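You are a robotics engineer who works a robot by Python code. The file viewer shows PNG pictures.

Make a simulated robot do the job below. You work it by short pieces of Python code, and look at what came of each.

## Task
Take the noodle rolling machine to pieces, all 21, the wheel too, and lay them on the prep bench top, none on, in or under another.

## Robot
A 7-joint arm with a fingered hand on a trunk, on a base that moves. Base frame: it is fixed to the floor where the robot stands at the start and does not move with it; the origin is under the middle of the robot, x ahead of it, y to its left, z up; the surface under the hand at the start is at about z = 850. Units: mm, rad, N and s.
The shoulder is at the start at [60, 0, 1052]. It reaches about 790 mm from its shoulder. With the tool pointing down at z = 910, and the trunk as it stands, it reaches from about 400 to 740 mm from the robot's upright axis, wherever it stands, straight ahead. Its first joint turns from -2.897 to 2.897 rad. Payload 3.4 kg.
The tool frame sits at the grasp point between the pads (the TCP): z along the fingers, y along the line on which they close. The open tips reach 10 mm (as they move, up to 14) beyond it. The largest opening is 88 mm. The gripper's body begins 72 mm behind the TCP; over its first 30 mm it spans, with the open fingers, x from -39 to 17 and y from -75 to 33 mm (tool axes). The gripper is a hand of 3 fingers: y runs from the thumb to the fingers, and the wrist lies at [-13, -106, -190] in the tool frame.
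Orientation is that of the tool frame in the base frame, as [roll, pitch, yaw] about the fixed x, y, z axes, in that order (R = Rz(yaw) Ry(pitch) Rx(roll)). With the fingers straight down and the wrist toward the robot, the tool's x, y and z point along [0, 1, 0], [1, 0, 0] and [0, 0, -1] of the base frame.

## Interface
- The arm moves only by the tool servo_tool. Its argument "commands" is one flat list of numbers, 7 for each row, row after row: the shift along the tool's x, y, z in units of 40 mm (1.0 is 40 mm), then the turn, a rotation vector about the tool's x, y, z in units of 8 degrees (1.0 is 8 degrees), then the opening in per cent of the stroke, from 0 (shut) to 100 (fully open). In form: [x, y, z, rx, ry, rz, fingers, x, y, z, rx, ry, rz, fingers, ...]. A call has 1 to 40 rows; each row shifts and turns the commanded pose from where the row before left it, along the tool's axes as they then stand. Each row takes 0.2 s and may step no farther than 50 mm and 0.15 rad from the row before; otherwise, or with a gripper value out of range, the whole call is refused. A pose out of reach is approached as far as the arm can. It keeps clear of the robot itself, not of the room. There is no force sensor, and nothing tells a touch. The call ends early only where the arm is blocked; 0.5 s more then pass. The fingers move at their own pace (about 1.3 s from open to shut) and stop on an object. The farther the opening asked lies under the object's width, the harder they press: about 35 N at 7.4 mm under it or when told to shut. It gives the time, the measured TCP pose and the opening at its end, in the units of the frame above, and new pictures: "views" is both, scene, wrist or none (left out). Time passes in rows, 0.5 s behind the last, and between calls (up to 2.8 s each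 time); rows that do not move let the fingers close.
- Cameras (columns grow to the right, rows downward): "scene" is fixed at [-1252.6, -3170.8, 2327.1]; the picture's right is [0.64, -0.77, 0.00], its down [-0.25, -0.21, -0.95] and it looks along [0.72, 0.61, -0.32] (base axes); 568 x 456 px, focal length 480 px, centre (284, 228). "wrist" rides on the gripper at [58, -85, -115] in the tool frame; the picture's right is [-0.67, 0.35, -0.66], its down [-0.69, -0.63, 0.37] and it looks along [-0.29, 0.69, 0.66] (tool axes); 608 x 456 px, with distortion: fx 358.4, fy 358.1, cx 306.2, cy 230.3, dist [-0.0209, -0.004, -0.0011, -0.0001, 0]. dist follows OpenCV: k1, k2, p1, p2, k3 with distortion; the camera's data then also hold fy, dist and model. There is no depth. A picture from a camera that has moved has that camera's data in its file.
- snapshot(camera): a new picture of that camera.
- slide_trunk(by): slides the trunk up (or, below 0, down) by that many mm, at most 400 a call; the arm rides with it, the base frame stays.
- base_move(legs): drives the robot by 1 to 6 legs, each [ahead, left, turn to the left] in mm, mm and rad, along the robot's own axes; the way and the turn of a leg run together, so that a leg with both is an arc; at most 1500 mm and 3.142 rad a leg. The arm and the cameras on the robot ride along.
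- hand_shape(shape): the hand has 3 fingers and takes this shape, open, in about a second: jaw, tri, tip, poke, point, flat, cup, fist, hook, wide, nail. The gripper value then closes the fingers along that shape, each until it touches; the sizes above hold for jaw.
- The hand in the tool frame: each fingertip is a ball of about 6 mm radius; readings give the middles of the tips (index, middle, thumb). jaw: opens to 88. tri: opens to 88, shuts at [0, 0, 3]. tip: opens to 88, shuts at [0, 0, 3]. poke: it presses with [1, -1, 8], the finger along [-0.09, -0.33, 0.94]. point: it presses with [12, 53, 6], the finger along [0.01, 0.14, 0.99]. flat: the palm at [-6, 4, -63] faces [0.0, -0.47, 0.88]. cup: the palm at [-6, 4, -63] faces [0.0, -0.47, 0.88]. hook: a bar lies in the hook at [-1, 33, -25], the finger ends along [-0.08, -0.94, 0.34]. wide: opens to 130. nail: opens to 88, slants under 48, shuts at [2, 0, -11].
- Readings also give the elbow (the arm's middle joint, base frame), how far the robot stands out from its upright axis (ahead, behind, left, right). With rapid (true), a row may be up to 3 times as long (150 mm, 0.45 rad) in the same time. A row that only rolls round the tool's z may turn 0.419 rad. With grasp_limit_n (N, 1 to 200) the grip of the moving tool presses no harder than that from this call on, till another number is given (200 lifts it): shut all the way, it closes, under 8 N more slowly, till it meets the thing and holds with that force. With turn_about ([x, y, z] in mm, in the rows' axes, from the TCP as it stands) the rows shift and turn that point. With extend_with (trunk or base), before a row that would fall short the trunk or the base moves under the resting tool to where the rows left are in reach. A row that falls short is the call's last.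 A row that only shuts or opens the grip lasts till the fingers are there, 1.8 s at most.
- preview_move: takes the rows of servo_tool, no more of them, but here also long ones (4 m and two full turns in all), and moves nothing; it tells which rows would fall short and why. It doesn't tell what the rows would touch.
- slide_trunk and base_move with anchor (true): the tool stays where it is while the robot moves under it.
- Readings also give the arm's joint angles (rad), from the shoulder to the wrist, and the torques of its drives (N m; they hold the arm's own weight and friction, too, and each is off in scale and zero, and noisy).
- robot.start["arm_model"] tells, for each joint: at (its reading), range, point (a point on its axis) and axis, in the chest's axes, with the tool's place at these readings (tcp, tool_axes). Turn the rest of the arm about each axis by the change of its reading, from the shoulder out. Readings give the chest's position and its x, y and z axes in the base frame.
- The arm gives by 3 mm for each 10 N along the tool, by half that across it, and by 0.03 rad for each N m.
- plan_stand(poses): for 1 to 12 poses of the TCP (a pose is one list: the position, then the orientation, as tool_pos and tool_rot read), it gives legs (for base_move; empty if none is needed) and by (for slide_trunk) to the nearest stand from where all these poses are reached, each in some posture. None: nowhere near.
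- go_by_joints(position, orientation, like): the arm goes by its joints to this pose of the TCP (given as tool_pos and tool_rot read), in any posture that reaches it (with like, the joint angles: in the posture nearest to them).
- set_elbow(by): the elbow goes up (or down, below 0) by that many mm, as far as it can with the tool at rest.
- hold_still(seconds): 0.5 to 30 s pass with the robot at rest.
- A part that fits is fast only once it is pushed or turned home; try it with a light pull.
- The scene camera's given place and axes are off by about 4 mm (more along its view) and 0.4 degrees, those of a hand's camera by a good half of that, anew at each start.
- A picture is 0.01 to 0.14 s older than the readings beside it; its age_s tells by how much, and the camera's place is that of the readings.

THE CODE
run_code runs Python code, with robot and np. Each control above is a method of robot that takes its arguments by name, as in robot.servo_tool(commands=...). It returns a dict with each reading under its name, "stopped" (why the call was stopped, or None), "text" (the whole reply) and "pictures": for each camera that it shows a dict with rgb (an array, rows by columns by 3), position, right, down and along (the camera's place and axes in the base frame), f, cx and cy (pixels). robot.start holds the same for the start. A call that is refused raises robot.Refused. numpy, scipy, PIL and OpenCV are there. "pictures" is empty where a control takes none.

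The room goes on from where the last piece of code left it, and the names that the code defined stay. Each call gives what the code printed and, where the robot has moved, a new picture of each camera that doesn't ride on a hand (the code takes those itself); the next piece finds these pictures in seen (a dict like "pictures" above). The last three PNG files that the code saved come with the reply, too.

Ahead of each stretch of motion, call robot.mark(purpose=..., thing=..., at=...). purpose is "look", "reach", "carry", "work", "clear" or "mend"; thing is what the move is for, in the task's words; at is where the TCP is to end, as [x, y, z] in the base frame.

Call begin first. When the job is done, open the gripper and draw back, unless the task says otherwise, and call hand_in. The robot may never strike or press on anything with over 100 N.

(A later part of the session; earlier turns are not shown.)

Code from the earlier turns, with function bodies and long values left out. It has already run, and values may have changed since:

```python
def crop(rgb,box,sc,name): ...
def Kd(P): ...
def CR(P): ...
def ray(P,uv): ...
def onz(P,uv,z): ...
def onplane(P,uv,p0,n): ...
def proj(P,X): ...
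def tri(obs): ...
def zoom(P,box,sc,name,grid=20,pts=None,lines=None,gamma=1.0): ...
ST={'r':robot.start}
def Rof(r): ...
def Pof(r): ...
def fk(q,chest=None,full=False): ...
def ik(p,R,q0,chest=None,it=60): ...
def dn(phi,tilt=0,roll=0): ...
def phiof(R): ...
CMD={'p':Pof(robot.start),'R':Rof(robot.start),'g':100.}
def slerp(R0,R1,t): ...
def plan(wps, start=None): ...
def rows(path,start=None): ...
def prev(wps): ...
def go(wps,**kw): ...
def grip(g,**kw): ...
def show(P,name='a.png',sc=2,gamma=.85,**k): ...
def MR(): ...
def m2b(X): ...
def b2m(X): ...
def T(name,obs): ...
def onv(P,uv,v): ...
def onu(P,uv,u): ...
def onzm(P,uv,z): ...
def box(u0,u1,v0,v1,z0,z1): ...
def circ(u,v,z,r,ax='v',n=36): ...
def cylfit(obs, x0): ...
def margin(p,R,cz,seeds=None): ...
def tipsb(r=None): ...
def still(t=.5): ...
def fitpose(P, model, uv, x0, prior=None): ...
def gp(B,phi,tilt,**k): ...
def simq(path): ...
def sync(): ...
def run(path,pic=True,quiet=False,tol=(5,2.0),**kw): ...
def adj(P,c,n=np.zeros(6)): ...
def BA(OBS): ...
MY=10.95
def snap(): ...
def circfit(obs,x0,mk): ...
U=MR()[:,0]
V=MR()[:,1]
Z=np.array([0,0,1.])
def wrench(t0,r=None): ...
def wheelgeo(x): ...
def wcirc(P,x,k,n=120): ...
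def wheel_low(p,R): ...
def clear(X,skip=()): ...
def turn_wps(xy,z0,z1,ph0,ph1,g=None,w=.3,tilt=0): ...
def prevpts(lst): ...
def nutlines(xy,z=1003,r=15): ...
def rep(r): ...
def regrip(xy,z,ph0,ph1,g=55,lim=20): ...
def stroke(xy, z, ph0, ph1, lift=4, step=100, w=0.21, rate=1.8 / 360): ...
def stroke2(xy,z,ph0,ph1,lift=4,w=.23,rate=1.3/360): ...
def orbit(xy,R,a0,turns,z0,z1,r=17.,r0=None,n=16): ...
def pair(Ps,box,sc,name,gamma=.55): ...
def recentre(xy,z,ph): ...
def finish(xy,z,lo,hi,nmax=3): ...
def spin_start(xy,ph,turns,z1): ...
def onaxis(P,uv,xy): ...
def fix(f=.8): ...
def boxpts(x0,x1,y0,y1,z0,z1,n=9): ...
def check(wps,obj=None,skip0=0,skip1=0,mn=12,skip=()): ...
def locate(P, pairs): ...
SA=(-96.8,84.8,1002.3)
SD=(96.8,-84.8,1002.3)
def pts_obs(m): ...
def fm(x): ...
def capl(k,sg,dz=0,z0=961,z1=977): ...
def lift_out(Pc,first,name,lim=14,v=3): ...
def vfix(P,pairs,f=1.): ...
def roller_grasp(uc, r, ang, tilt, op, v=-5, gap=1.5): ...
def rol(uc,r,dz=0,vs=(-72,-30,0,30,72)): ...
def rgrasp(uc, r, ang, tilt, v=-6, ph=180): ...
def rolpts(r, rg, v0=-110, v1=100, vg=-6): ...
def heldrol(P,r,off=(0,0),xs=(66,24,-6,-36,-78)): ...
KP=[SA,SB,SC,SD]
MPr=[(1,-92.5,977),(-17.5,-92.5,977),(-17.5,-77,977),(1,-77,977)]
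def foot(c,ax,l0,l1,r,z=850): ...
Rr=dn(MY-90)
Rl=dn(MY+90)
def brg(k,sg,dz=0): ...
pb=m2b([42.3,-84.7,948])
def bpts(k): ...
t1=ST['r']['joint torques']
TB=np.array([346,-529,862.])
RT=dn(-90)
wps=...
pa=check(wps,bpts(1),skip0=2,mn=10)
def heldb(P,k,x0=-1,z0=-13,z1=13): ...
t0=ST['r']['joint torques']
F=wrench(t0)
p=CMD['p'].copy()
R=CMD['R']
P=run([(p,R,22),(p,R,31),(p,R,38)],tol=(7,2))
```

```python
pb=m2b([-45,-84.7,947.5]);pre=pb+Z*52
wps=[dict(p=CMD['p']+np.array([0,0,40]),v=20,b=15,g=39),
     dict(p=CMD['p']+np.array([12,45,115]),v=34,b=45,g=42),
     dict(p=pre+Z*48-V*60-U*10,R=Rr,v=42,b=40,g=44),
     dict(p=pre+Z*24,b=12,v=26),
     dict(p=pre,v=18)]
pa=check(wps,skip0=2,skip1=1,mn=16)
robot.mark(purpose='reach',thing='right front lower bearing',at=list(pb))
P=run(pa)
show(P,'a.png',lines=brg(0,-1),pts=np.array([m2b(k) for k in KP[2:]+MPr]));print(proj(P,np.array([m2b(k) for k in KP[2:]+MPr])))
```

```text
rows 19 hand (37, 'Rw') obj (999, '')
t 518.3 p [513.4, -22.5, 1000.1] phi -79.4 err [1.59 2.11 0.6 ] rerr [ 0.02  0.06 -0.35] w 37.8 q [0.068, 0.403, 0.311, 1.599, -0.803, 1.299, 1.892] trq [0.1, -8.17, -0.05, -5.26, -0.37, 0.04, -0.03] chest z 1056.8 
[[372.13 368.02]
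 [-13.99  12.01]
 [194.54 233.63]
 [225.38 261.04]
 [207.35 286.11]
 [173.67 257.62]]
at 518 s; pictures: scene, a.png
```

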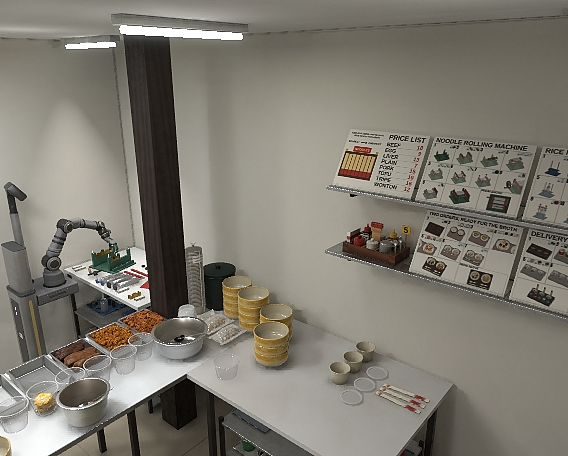

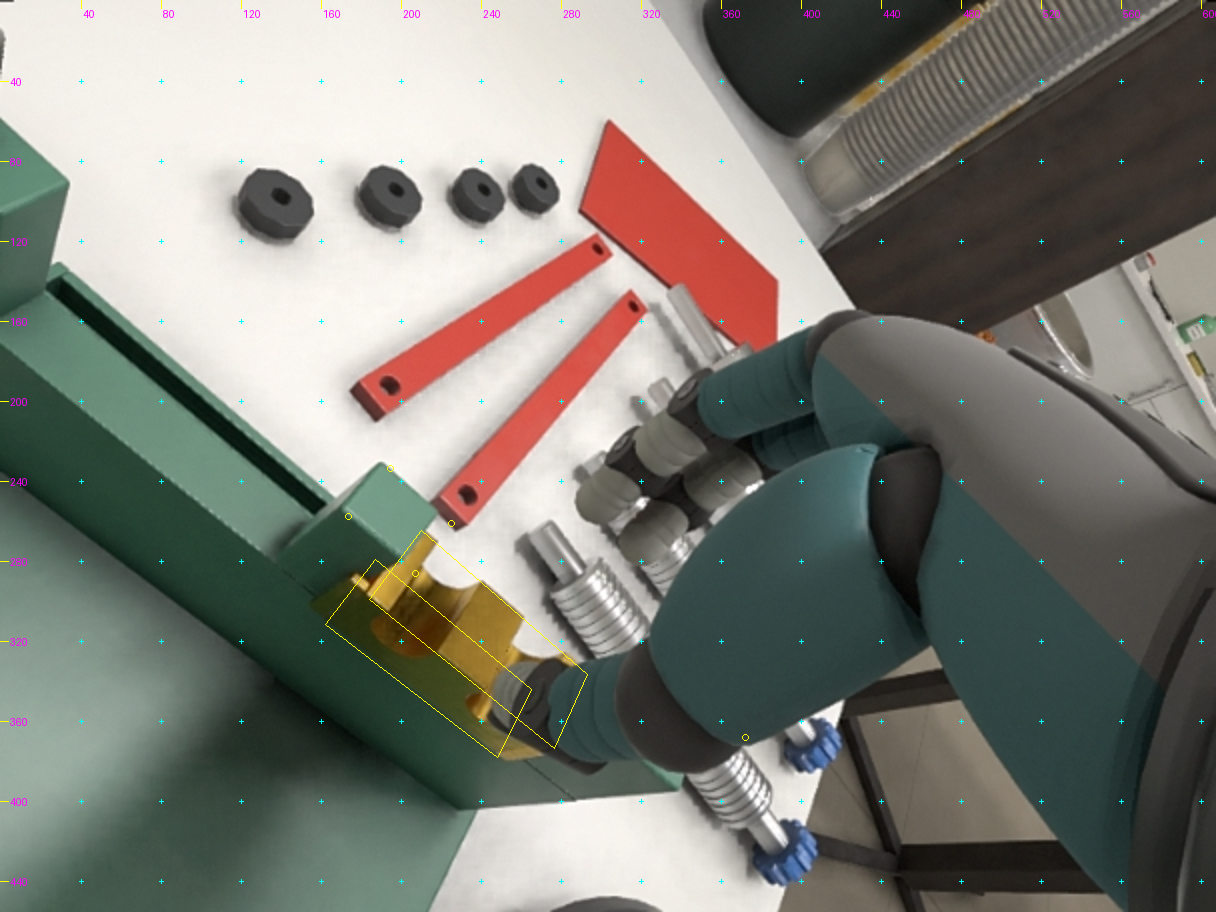

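```python
fix(.8)
P,F=lift_out(pb,12,'right front lower bearing',lim=16,v=3)
show(P,'a.png',lines=brg(0,-1,12))
```

```text
t 520.9 p [511.8, -26.5, 948.3] phi -79.3 err [-0.01 -1.89  0.8 ] rerr [ 0.04 -0.05 -0.24] w 37.8 q [0.051, 0.473, 0.281, 1.676, -0.85, 1.189, 1.995] trq [0.43, -9.33, -0.11, -4.16, -0.4, 0.03, 0.0] chest z 1056.8 
grip w 18.0 [ -40.2  -100.21  942.3   -55.1  -101.15  943.18  -44.98  -70.99  944.41] [ 0.03 -0.36  0.08]
lift w 17.3 [-0.23 -0.08  1.84] [ 0.79 -0.49 -0.6 ] [[3.9, 13.6, 3.5], [-8.9, 13.3, 2.1], [0.4, -16.3, 2.1]]
at 524 s; pictures: scene, a.png
```

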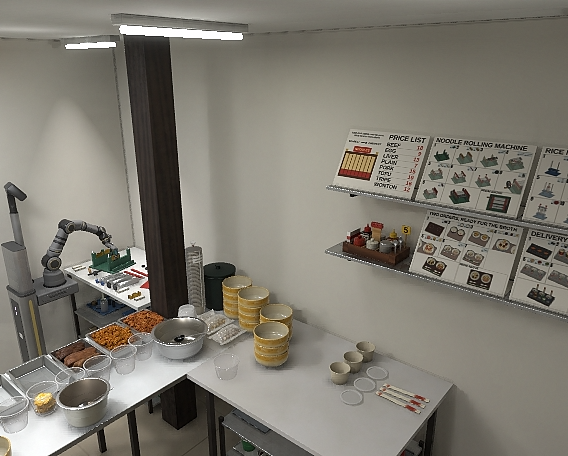

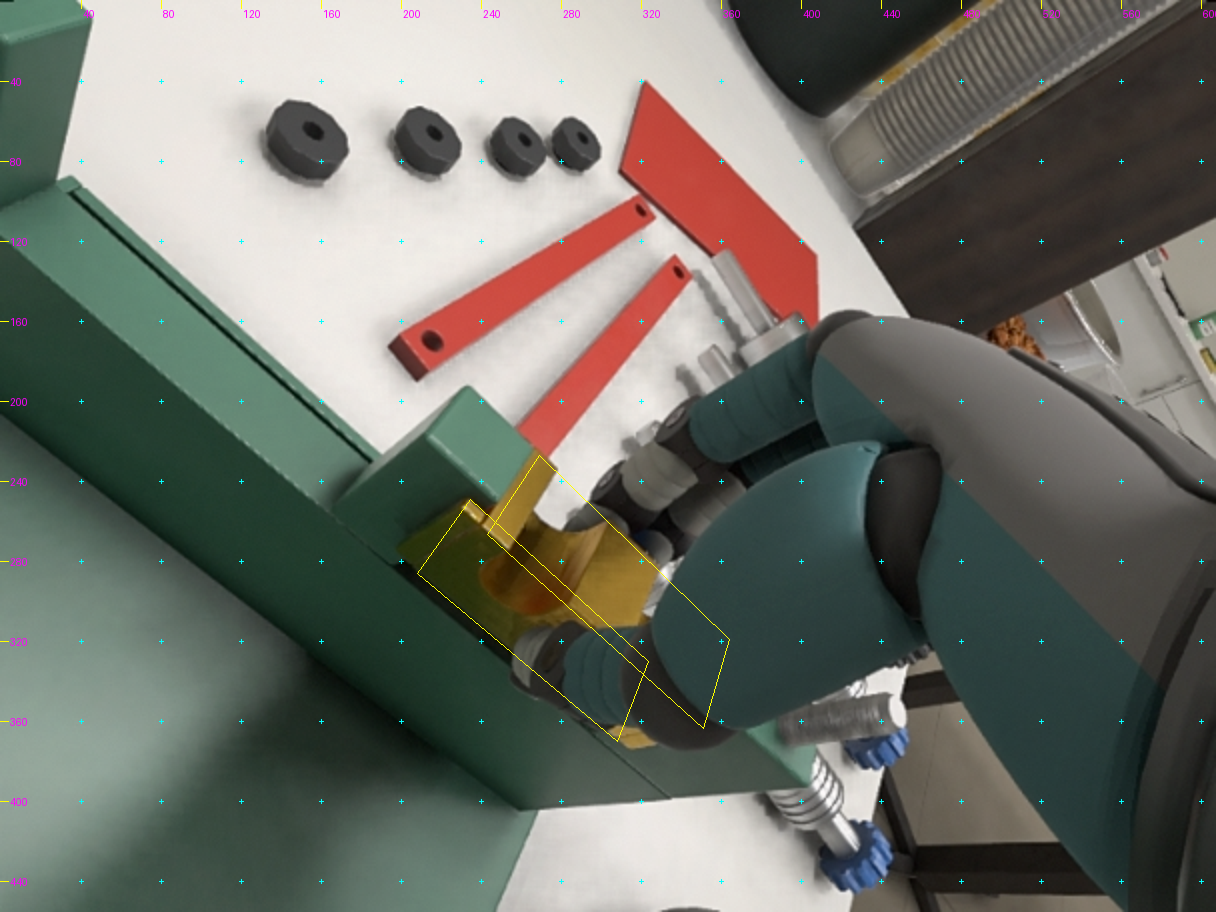

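```python
t1=ST['r']['joint torques']
P=go([dict(p=pb+Z*50,v=7)],tol=(7,3));F=wrench(t1)@MR();print(F,ST['r']['width'],ST['r']['fingertips'])
show(P,'b.png',lines=heldb(P,0))
assert abs(F[2])<6 and ST['r']['width']>14
TB=np.array([346,-480,863.5]);RT=dn(-90)
wps=[dict(p=pb+Z*80,v=18,b=14),
     dict(p=m2b([-55,-170,1028]),v=34,b=50),
     dict(p=TB+Z*105,R=RT,v=40,b=50),
     dict(p=TB+Z*7,v=20)]
pa=check(wps,bpts(0),skip0=2,mn=10)
robot.mark(purpose='carry',thing='right front lower bearing',at=list(TB))
P=run(pa,tol=(7,2));print(ST['r']['fingertips'])
show(P,'a.png',lines=heldb(P,0))
```

```text
t 525.6 p [512.0, -26.0, 996.5] phi -79.3 err [ 0.19 -1.39 -1.  ] rerr [-0.01 -0.12 -0.29] w 17.3 q [0.058, 0.398, 0.288, 1.611, -0.796, 1.281, 1.888] trq [-0.51, -9.75, -0.02, -6.01, -0.62, 0.22, 0.0] chest z 1057.0 
[0.33 0.69 1.01] 17.3 [[3.9, 13.6, 3.5], [-8.9, 13.3, 2.1], [0.4, -16.3, 2.1]]
rows 19 hand (50, 'Rw') obj (37, 'C')
t 530.1 p [343.7, -481.7, 869.8] phi -90.1 err [-2.3 -1.7 -0.7] rerr [-0.03 -0.11 -0.06] w 16.4 q [0.86, 0.731, -0.115, 1.515, -0.705, 0.463, 1.216] trq [-0.14, -11.46, -1.57, -4.53, -0.19, -0.16, 0.05] chest z 1055.2 
[[5.3, 13.4, 4.1], [-10.3, 12.9, 2.8], [-1.1, -16.1, 1.8]]
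at 530 s; pictures: scene, b.png, a.png
```

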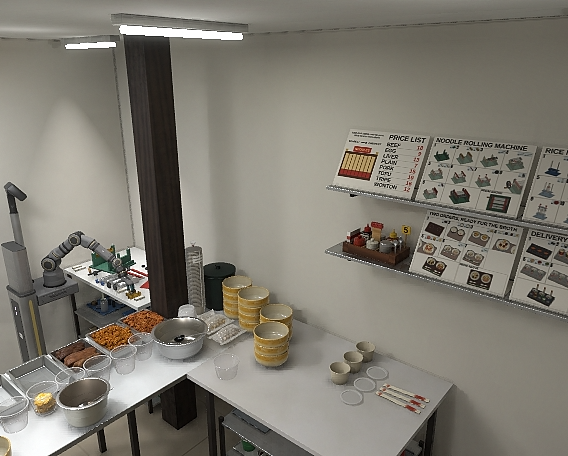

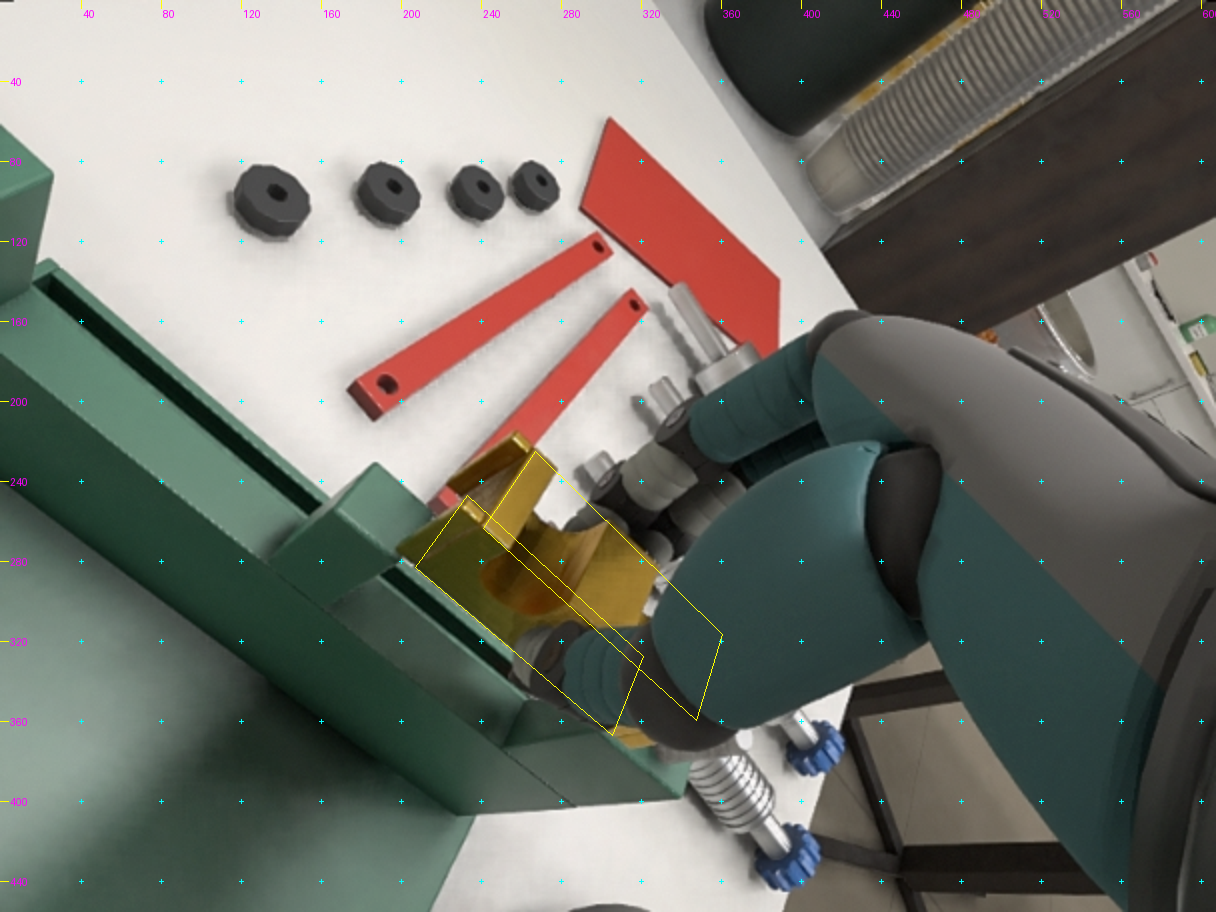

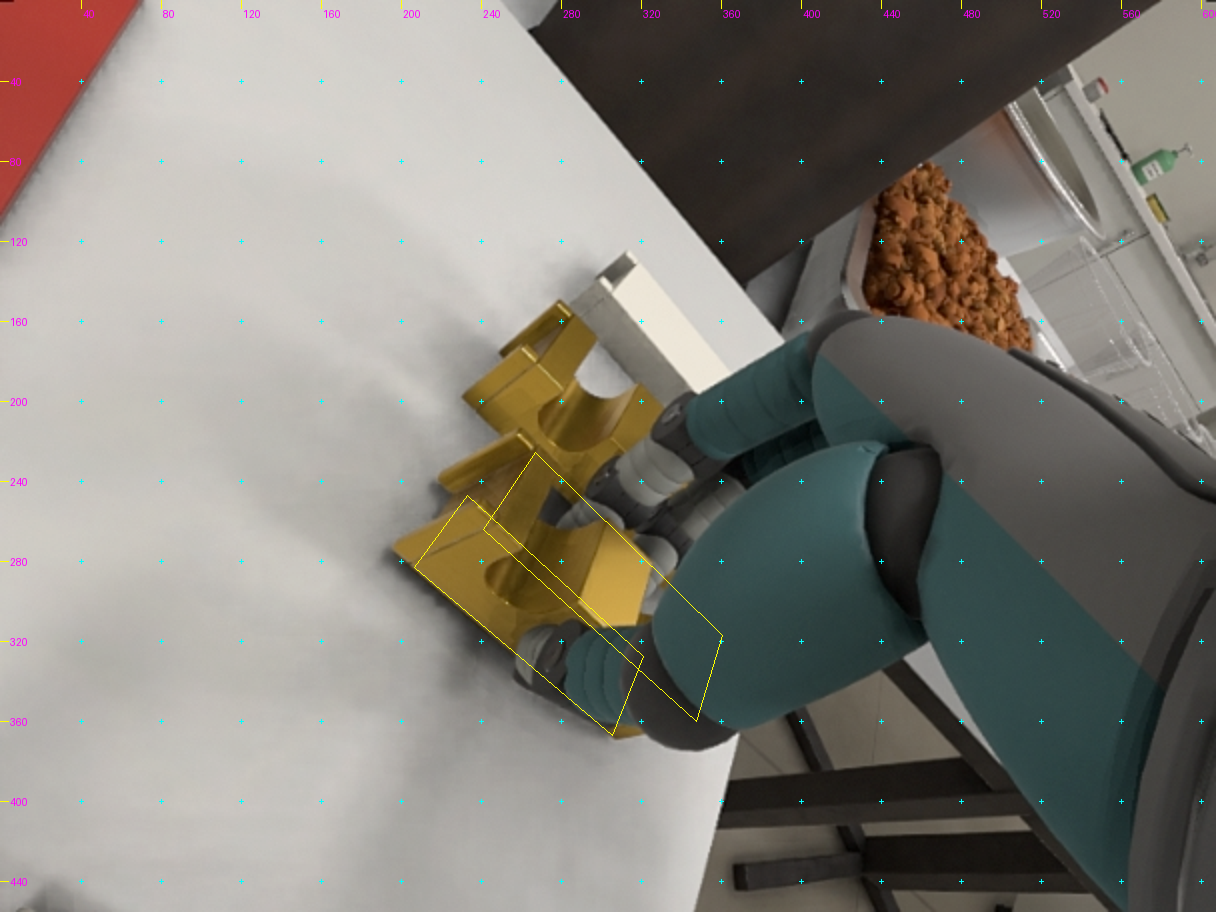

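```python
print(onz(P,(231,198),850),onz(P,(249,176),850))
t0=ST['r']['joint torques']
P=go([dict(p=TB+np.array([0,2.5,.5]),v=2.5)],tol=(7,2));F=wrench(t0);print(F)
robot.mark(purpose='clear',thing='right front lower bearing',at=list(TB+Z*40))
p=CMD['p'].copy();R=CMD['R']
P=run([(p,R,20),(p,R,29),(p,R,36)],tol=(7,2));print(wrench(t0))
show(P,'b.png',lines=heldb(P,0))
```

```text
[ 386.69 -519.03  850.  ] [ 387.06 -539.33  850.  ]
t 531.0 p [344.0, -480.6, 867.0] phi -90.1 err [-2.  -3.1  3. ] rerr [-0.15  0.   -0.11] w 16.7 q [0.845, 0.738, -0.131, 1.524, -0.716, 0.45, 1.237] trq [-0.53, -7.72, -0.74, -1.12, 0.32, 0.21, 0.07] chest z 1055.3 
[-0.18  2.23 -6.64]
t 532.9 p [343.0, -479.4, 863.5] phi -90.2 err [-3.  -1.9 -0.5] rerr [ 0.15 -0.06 -0.23] w 35.0 q [0.846, 0.74, -0.131, 1.529, -0.714, 0.445, 1.241] trq [0.12, -10.82, -1.25, -5.09, -0.18, -0.32, -0.01] chest z 1055.1 
[ 0.94 -1.8  -1.6 ]
at 533 s; pictures: scene, b.png
```

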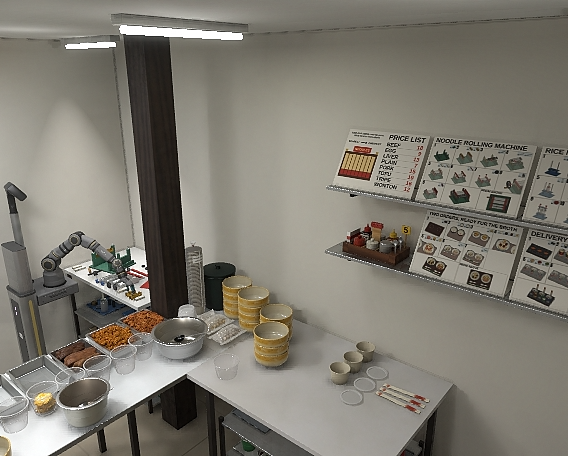

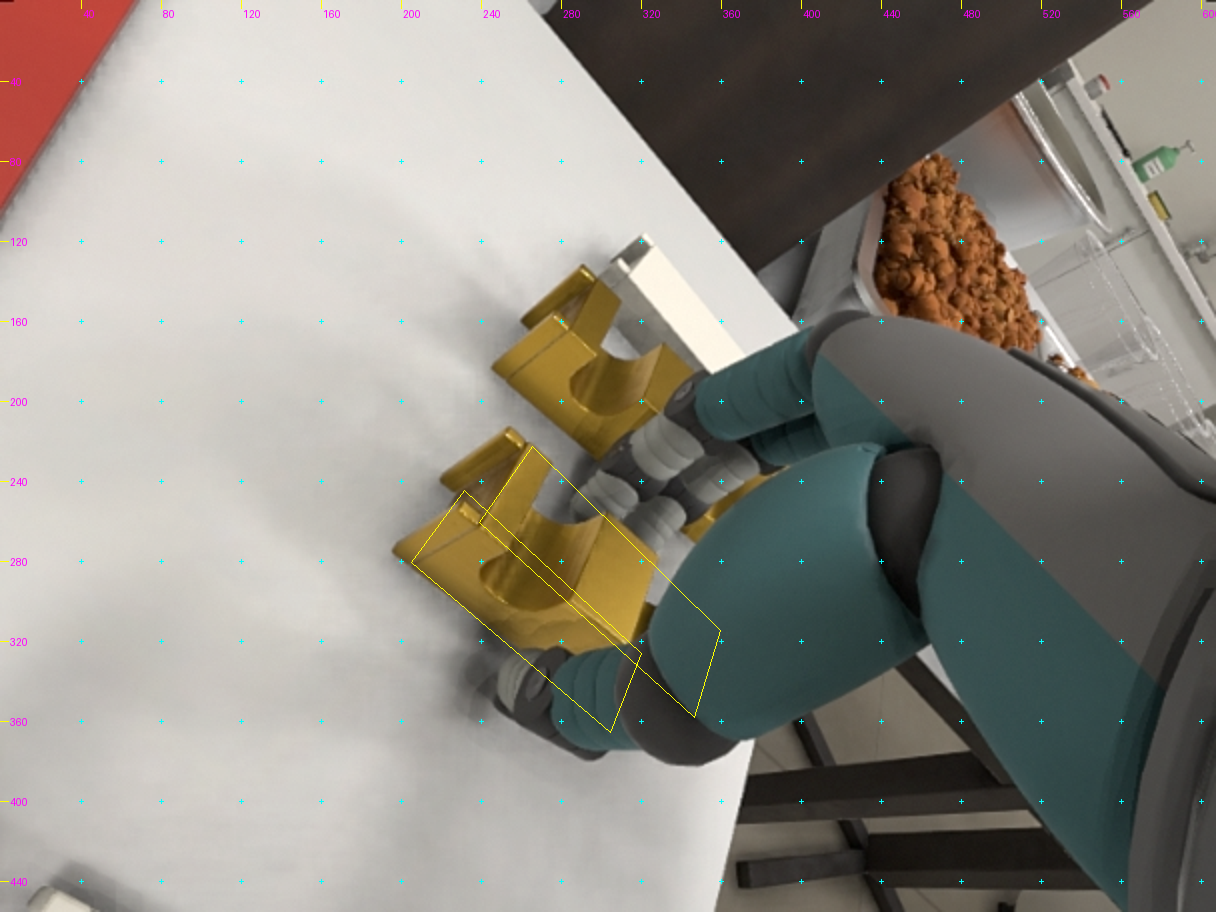

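```python
print(onz(P,(22,443),866))
pb=m2b([-48.2,84.7,947.5]);pre=pb+Z*52
wps=[dict(p=CMD['p']+np.array([0,0,42]),v=20,b=15,g=37),
     dict(p=CMD['p']+np.array([20,45,125]),R=dn(-80),v=34,b=45,g=42),
     dict(p=[450,-150,1055],R=dn(5),v=42,w=.14,b=50,g=44),
     dict(p=pre+Z*52-V*40,R=dn(MY+82),v=40,w=.14,b=30),
     dict(p=pre+Z*24,R=Rl,b=12,v=26),
     dict(p=pre,v=18)]
pa=check(wps,skip0=2,skip1=1,mn=16)
Q=simq(pa)
for q in Q[::4]:
    p_,R_,pts,axs=fk(q[:7],full=True);print(np.round(pts[3]),np.round(pts[5]),q)
robot.mark(purpose='reach',thing='left front lower bearing',at=list(pb))
P=run(pa)
show(P,'a.png',lines=brg(0,1),pts=np.array([m2b(k) for k in KP[:2]]));print(proj(P,np.array([m2b(k) for k in KP[:2]])))
```

```text
[ 387.2  -397.57  866.  ]
rows 29 hand (37, 'Lw') obj (999, '')
[ 183. -149. 1234.] [ 333. -372. 1074.] [ 0.86  0.69 -0.1   1.53 -0.7   0.49  1.2   0.  ]
[ 137. -101. 1286.] [ 331. -320. 1177.] [ 0.94  0.37  0.09  1.67 -0.57  0.58  0.85  0.  ]
[  97.  -51. 1310.] [ 317. -248. 1207.] [ 1.15  0.11  0.4   1.91 -0.1   0.48  0.08  0.  ]
[  86.  -17. 1316.] [ 327. -197. 1232.] [ 1.19 -0.02  0.55  1.97  0.45  0.63 -0.72  0.  ]
[  90.  -16. 1316.] [ 361. -155. 1244.] [ 1.09 -0.    0.62  1.91  0.62  0.86 -1.15  0.02]
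[ 115.  -41. 1309.] [ 413. -106. 1243.] [ 0.97  0.15  0.74  1.78  0.57  1.04 -1.4   0.01]
[ 175.  -67. 1282.] [ 482.  -30. 1242.] [ 0.71  0.43  0.84  1.52  0.34  1.23 -1.51  0.01]
[ 221.  -62. 1254.] [ 509.   40. 1189.] [ 0.51  0.62  0.85  1.47  0.2   1.21 -1.6   0.  ]
t 539.3 p [476.8, 140.0, 997.6] phi 100.7 err [ 0.31 -1.1  -1.9 ] rerr [-0.28  0.06 -0.26] w 38.5 q [0.527, 0.627, 0.862, 1.478, 0.194, 1.204, -1.6] trq [0.23, -8.1, 2.18, -4.05, 0.5, -0.05, -0.04] chest z 1057.0 
[[207.69 211.88]
 [478.58 460.21]]
at 539 s; pictures: scene, a.png
```

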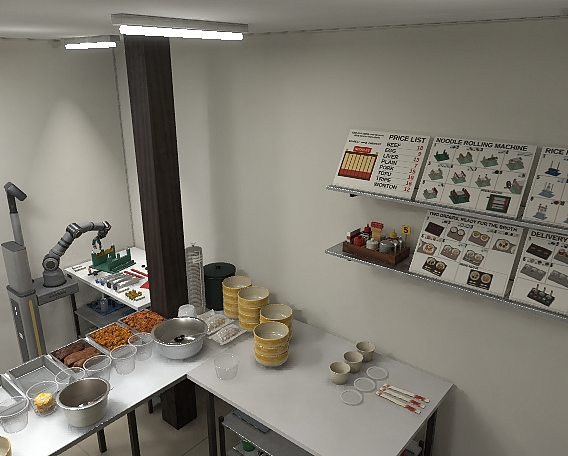

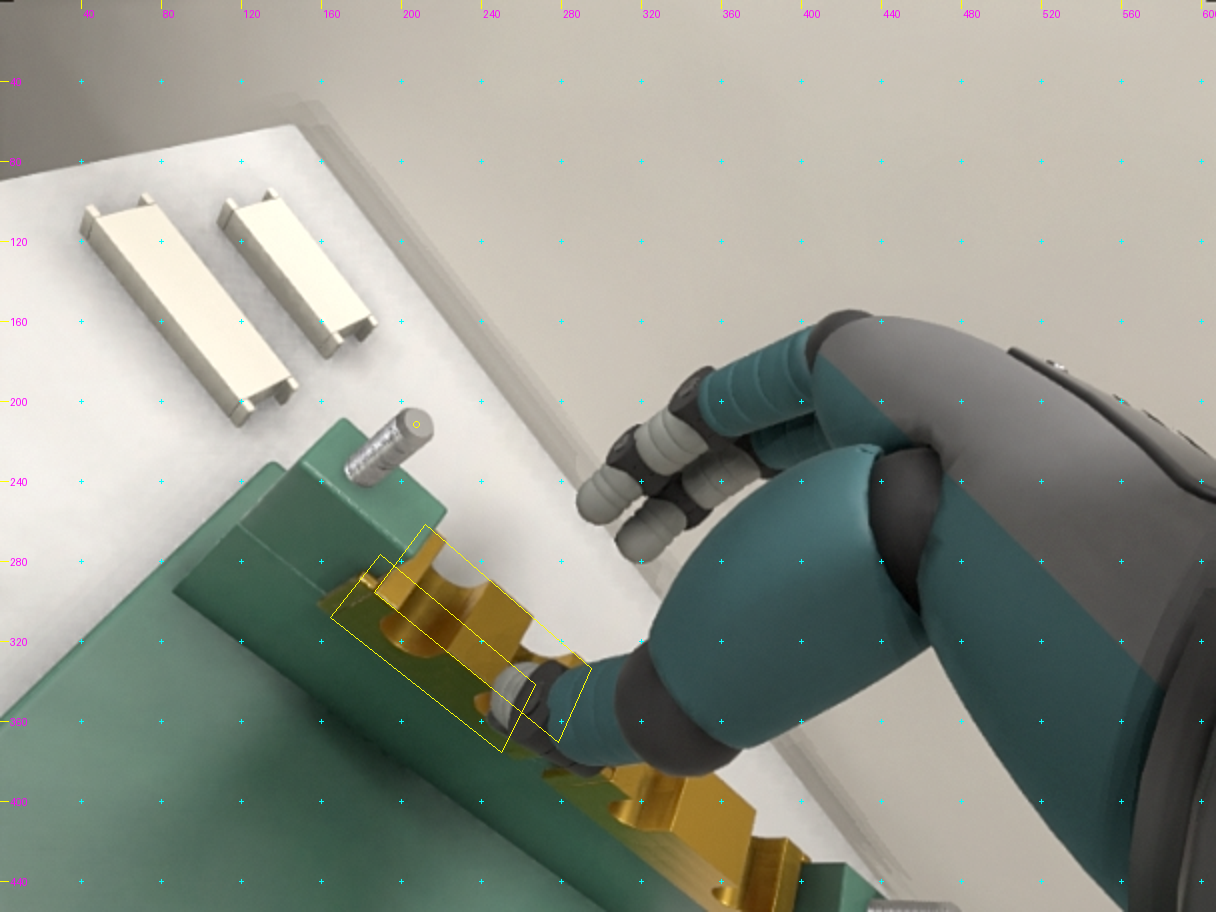

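```python
vfix(P,[(SA,(207.5,211.5))],f=.8)
print(onz(P,(39,116),850),onz(P,(118,212),850))
P,F=lift_out(pb,12,'left front lower bearing',lim=16,v=3)
show(P,'a.png',lines=brg(0,1,12))
```

```text
vis [ 0.15 -0.02 -0.03] res [0. 0.] true-cmd [ 0.46 -1.12 -1.93]
[294.71 183.39 850.  ] [381.33 182.91 850.  ]
t 541.3 p [477.2, 139.1, 948.8] phi 100.7 err [ 0.71 -2.    1.3 ] rerr [-0.28  0.06 -0.26] w 38.5 q [0.513, 0.7, 0.831, 1.543, 0.166, 1.091, -1.649] trq [-0.3, -8.37, 2.22, -3.94, 0.44, -0.03, -0.02] chest z 1057.0 
grip w 19.6 [-51.87  99.33 946.24 -37.27 100.06 944.61 -47.1   68.71 946.67] [-0.21 -1.8   1.63]
lift w 19.4 [-0.38 -2.37  4.57] [ 0.01  0.8  -1.2 ] [[6.3, 14.5, 2.9], [-8.6, 15.9, 4.3], [0.2, -15.1, 2.2]]
at 545 s; pictures: scene, a.png
```

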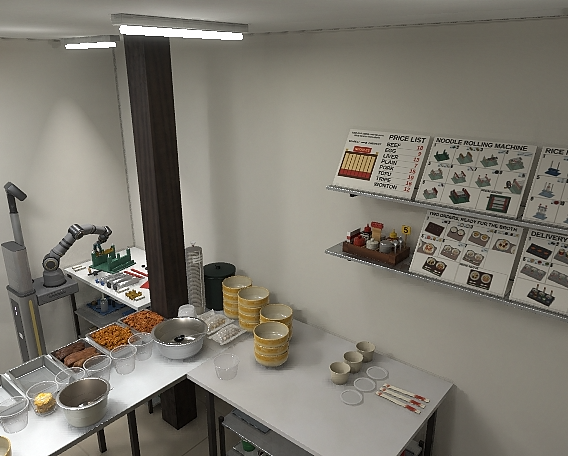

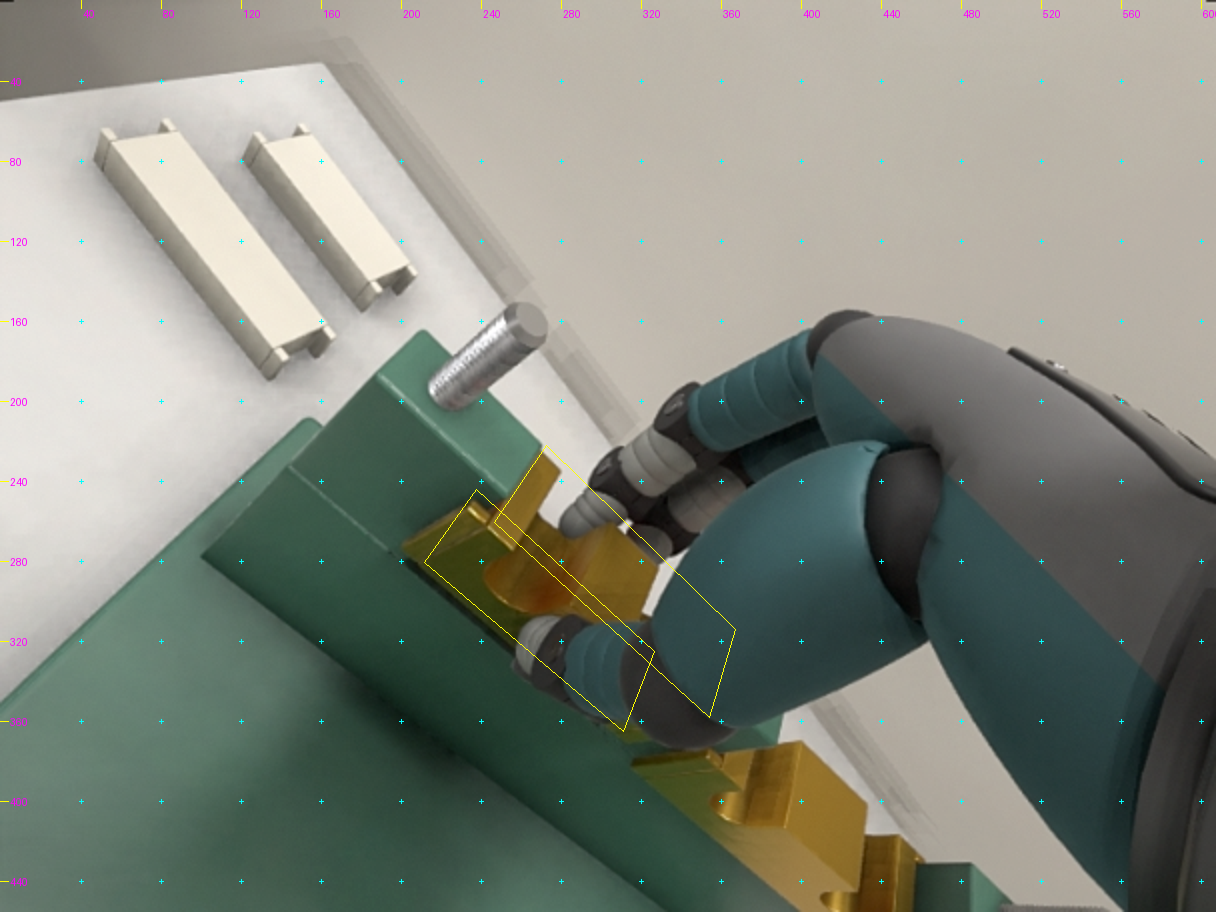

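```python
t1=ST['r']['joint torques']
P=go([dict(p=pb+Z*52+V*1,v=7)],tol=(7,3));F=wrench(t1)@MR();print(F,ST['r']['width'],ST['r']['fingertips'])
show(P,'b.png',lines=heldb(P,0))
assert abs(F[2])<6 and ST['r']['width']>14
TB=np.array([338,140,864.5]);RT=dn(90)
wps=[dict(p=pb+Z*92,v=20,b=22),
     dict(p=TB+np.array([15,0,170]),R=RT,v=30,b=45),
     dict(p=TB+Z*50,v=30,b=15),
     dict(p=TB+Z*7,v=18)]
pa=check(wps,bpts(0),skip0=1,mn=10)
robot.mark(purpose='carry',thing='left front lower bearing',at=list(TB))
P=run(pa,tol=(7,2));print(ST['r']['fingertips'])
show(P,'a.png',lines=heldb(P,0))
```

```text
t 546.2 p [476.2, 141.9, 1001.4] phi 100.7 err [-0.1  -0.18  1.9 ] rerr [-0.28  0.06 -0.26] w 19.3 q [0.524, 0.621, 0.862, 1.475, 0.197, 1.21, -1.595] trq [-0.15, -9.19, 2.69, -5.29, 0.72, 0.11, 0.07] chest z 1057.0 
[ 0.17  1.78 -0.79] 19.3 [[6.3, 14.5, 2.9], [-8.6, 15.9, 4.3], [0.2, -15.1, 2.2]]
rows 12 hand (11, 'wheel') obj (18, 'A')
t 549.2 p [338.5, 139.8, 872.3] phi 90.1 err [ 0.5 -0.2  0.8] rerr [0.15 0.   0.09] w 19.2 q [0.805, 0.38, 0.96, 2.328, 0.62, 0.606, -1.981] trq [0.02, -4.56, 1.28, -3.32, 0.44, 0.25, 0.01] chest z 1056.6 
[[6.3, 14.5, 2.9], [-8.6, 15.9, 4.3], [0.2, -15.1, 2.2]]
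at 549 s; pictures: scene, b.png, a.png
```

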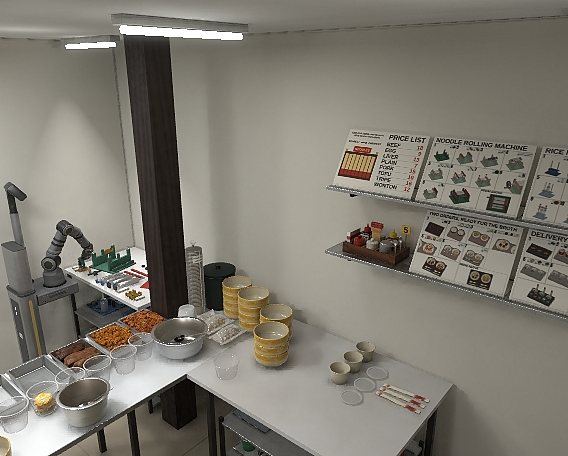

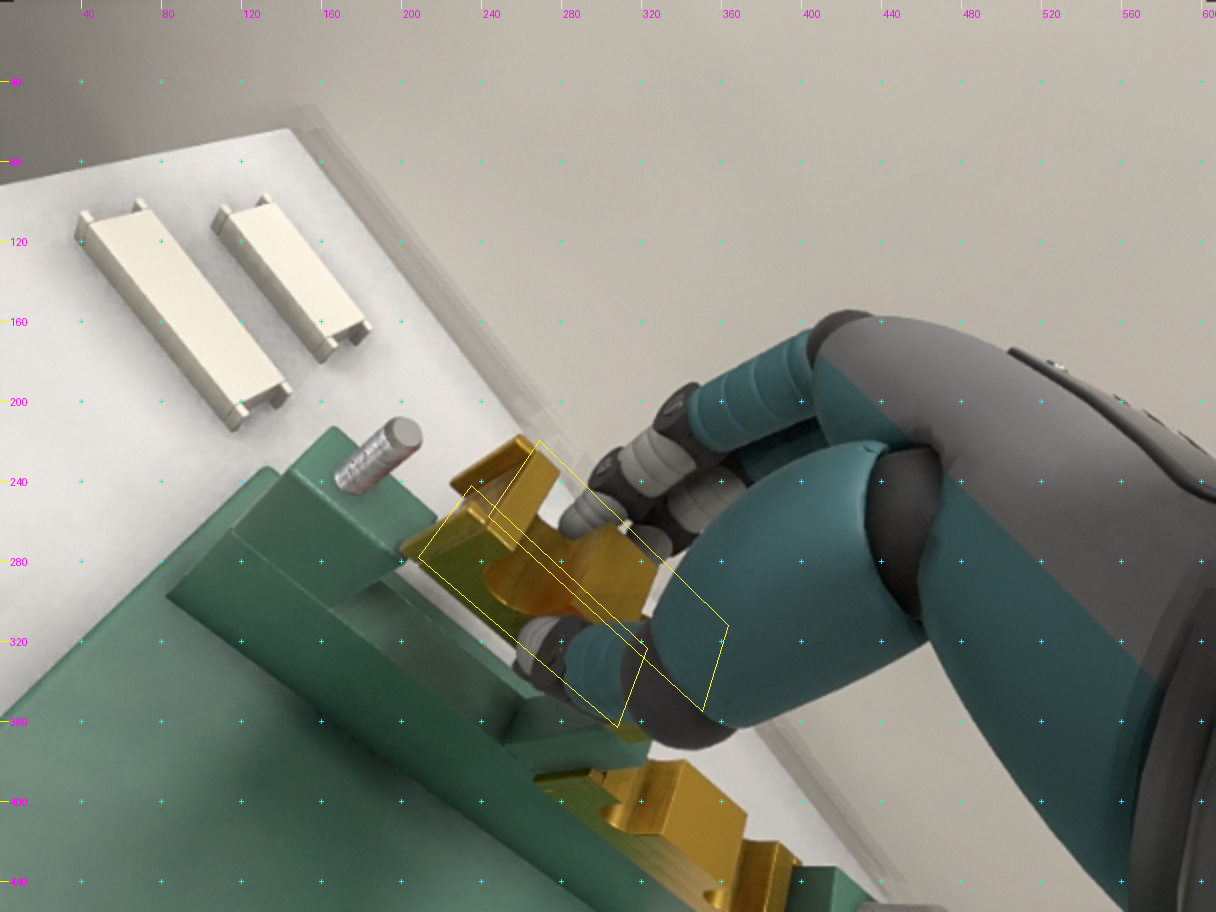

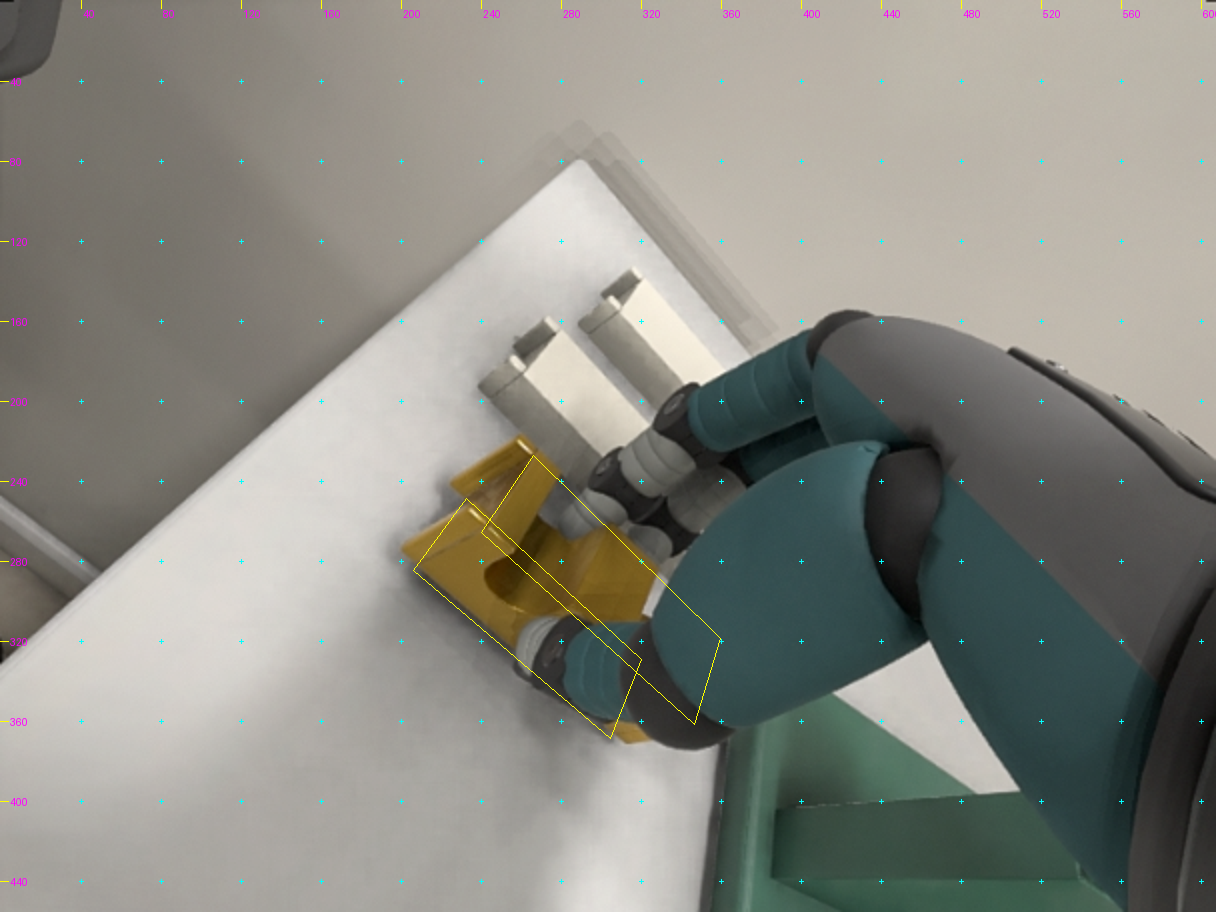

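```python
t0=ST['r']['joint torques']
P=go([dict(p=TB-Z*.5,v=2.5)],tol=(7,2));F=wrench(t0);print(F)
robot.mark(purpose='clear',thing='left front lower bearing',at=list(TB+Z*40))
p=CMD['p'].copy();R=CMD['R']
P=run([(p,R,22),(p,R,31),(p,R,39)],tol=(7,2));print(wrench(t0))
show(P,'b.png',lines=heldb(P,0))
```

```text
t 550.1 p [338.6, 139.6, 867.7] phi 90.1 err [ 0.6 -0.4  3.7] rerr [0.15 0.11 0.15] w 19.5 q [0.791, 0.408, 0.944, 2.327, 0.607, 0.583, -1.984] trq [-0.36, -4.61, 0.77, -3.36, 0.18, 0.07, 0.05] chest z 1056.6 
[ 0.32 -0.41 -1.98]
t 551.6 p [338.1, 140.3, 866.5] phi 90.1 err [0.1 0.3 2.5] rerr [0.15 0.   0.09] w 34.2 q [0.787, 0.414, 0.941, 2.327, 0.604, 0.578, -1.986] trq [0.08, -4.7, 1.2, -2.91, 0.28, 0.2, 0.02] chest z 1056.6 
[-0.33 -0.57 -1.01]
at 552 s; pictures: scene, b.png
```

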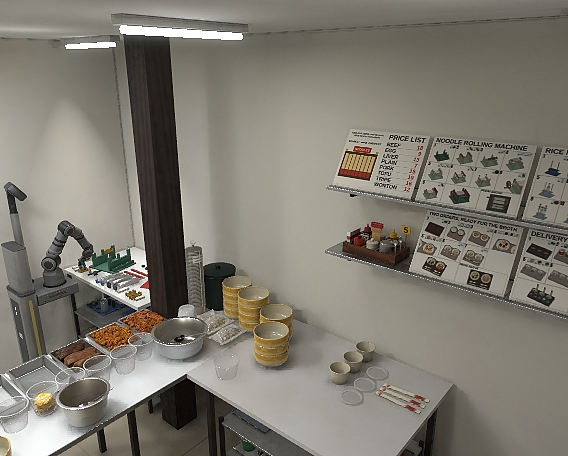

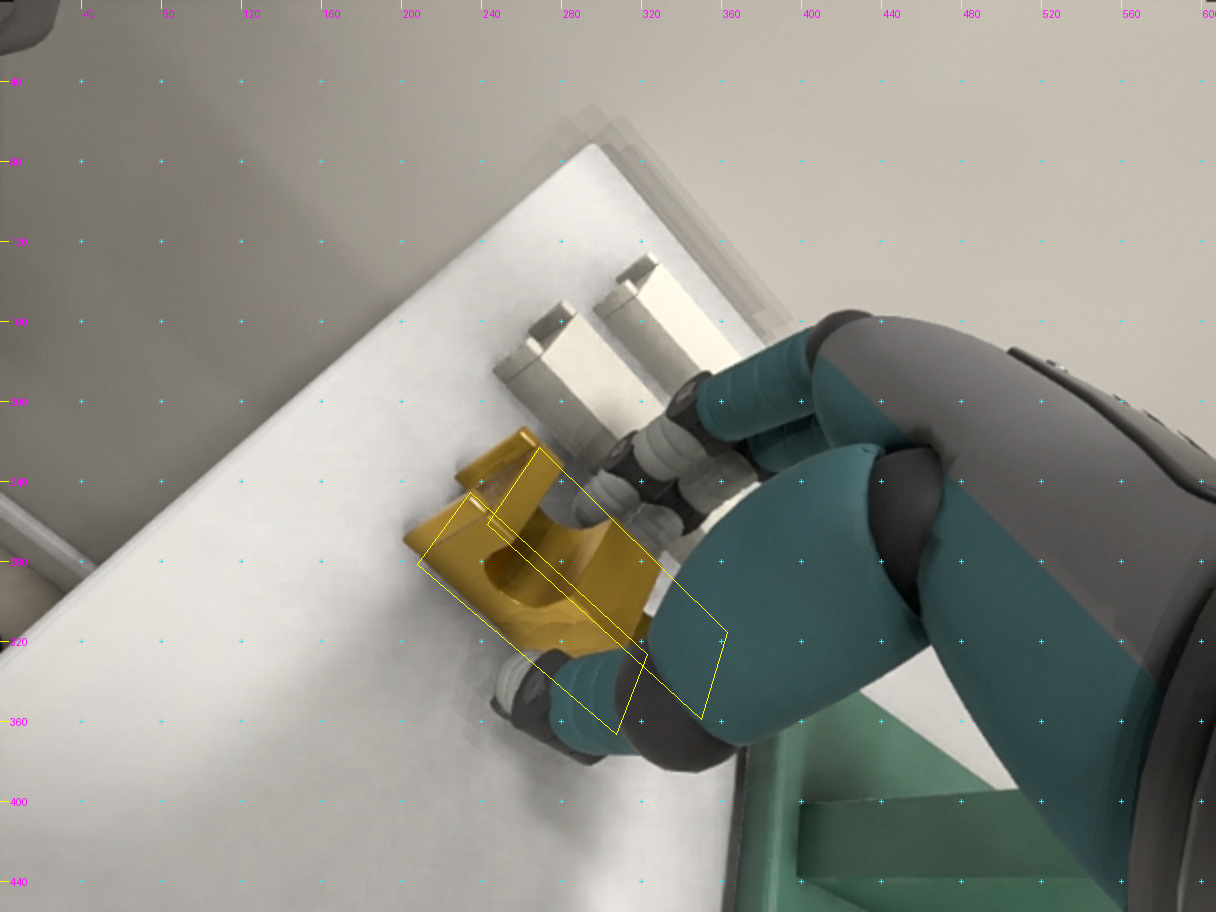

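```python
pb=m2b([40.3,84.7,947.5]);pre=pb+Z*52
wps=[dict(p=CMD['p']+np.array([0,0,45]),v=20,b=15,g=40),
     dict(p=CMD['p']+np.array([15,0,175]),R=dn(93),v=36,b=50,g=44),
     dict(p=pre+Z*48,R=Rl,v=38,b=35),
     dict(p=pre,v=20)]
pa=check(wps,skip0=2,skip1=1,mn=16)
robot.mark(purpose='reach',thing='left rear lower bearing',at=list(pb))
P=run(pa)
ML=[(1,92.5,977),(-17.5,92.5,977),(-17.5,77,977),(1,77,977)]
show(P,'a.png',lines=brg(1,1),pts=np.array([m2b(k) for k in KP[:2]+ML]));print(proj(P,np.array([m2b(k) for k in KP[:2]])))
```

```text
rows 13 hand (36, 'A') obj (999, '')
t 554.7 p [563.6, 157.0, 1001.9] phi 100.6 err [ 0.22 -0.91  2.4 ] rerr [ 0.07  0.13 -0.32] w 38.3 q [0.204, 1.007, 0.792, 0.777, -0.002, 1.463, -1.485] trq [0.4, -12.08, 2.27, -3.78, 0.58, -0.08, -0.03] chest z 1056.6 
[[  0.91  23.51]
 [375.05 369.34]]
at 555 s; pictures: scene, a.png
```

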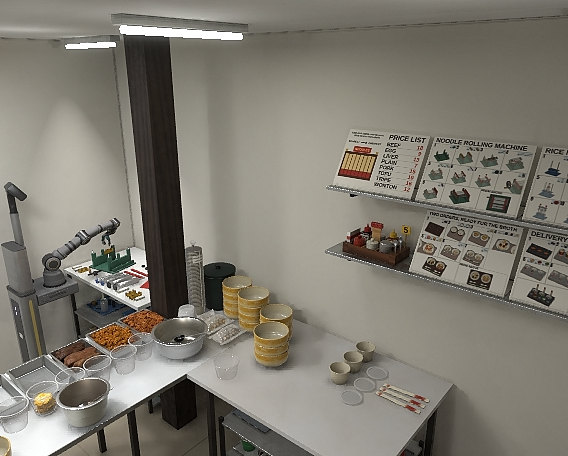

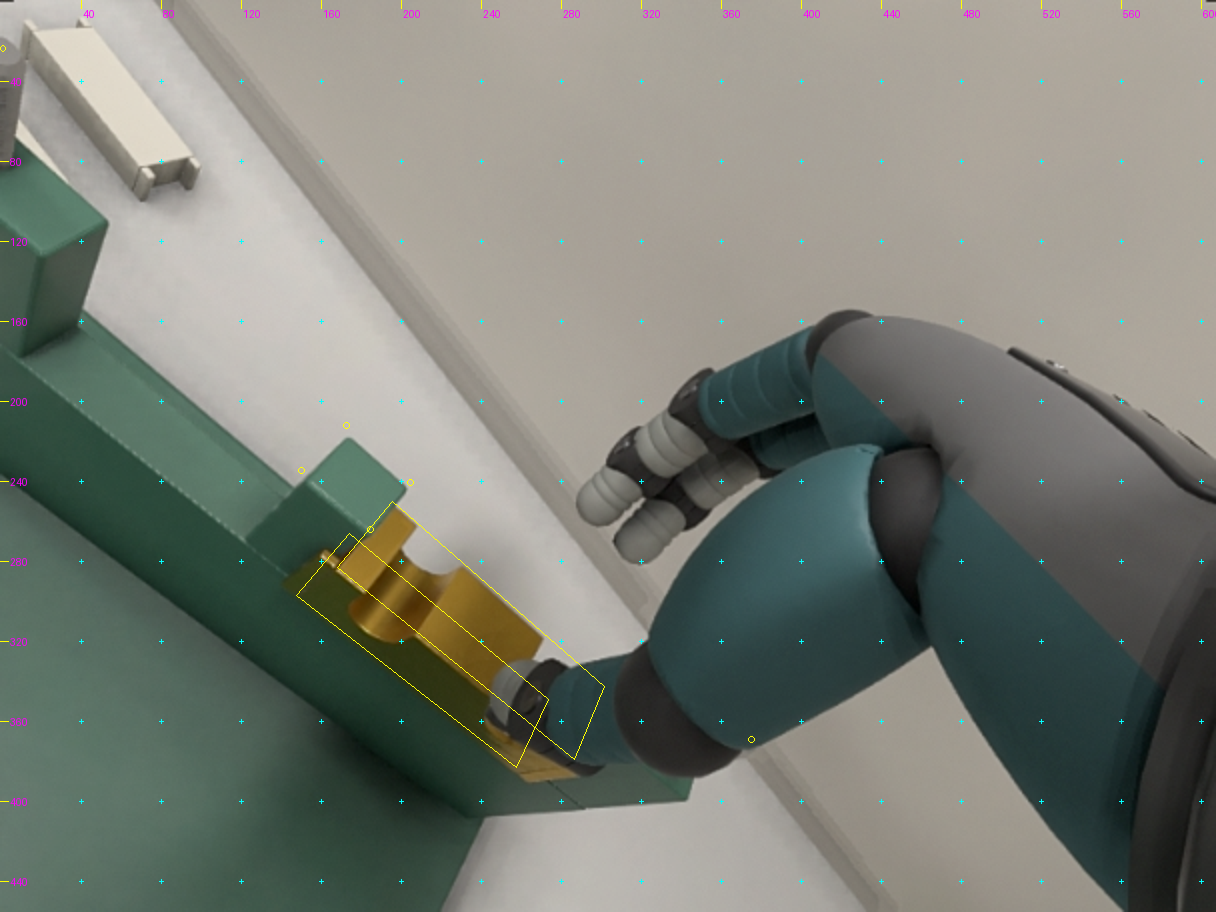

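```python
vfix(P,[(SA,(3,26)),((2.8,95.7,961),(198,254)),((2.8,73.6,961),(169,286))],f=.7)
P,F=lift_out(pb,12,'left rear lower bearing',lim=16,v=3)
show(P,'a.png',lines=brg(1,1,12))
```

```text
vis [-1.59  0.59 -0.61] res [-0.56  0.43 -0.53 -1.05  1.23  0.31] true-cmd [-1.37 -0.32  1.79]
t 556.8 p [562.8, 157.0, 946.4] phi 100.6 err [-0.58 -0.91 -1.1 ] rerr [ 0.09  0.02 -0.32] w 38.3 q [0.239, 1.051, 0.777, 0.902, -0.005, 1.328, -1.546] trq [0.37, -12.06, 2.51, -3.75, 0.51, -0.08, 0.0] chest z 1056.6 
grip w 18.3 [ 35.81  99.44 944.03  48.61 100.37 942.93  39.24  69.62 943.38] [0.39 0.44 0.34]
lift w 18.1 [2.47 0.44 4.04] [ 0.72 -0.61 -3.1 ] [[3.9, 15.8, 3.6], [-9.1, 16.4, 4.3], [1.0, -13.9, 2.8]]
at 560 s; pictures: scene, a.png
```

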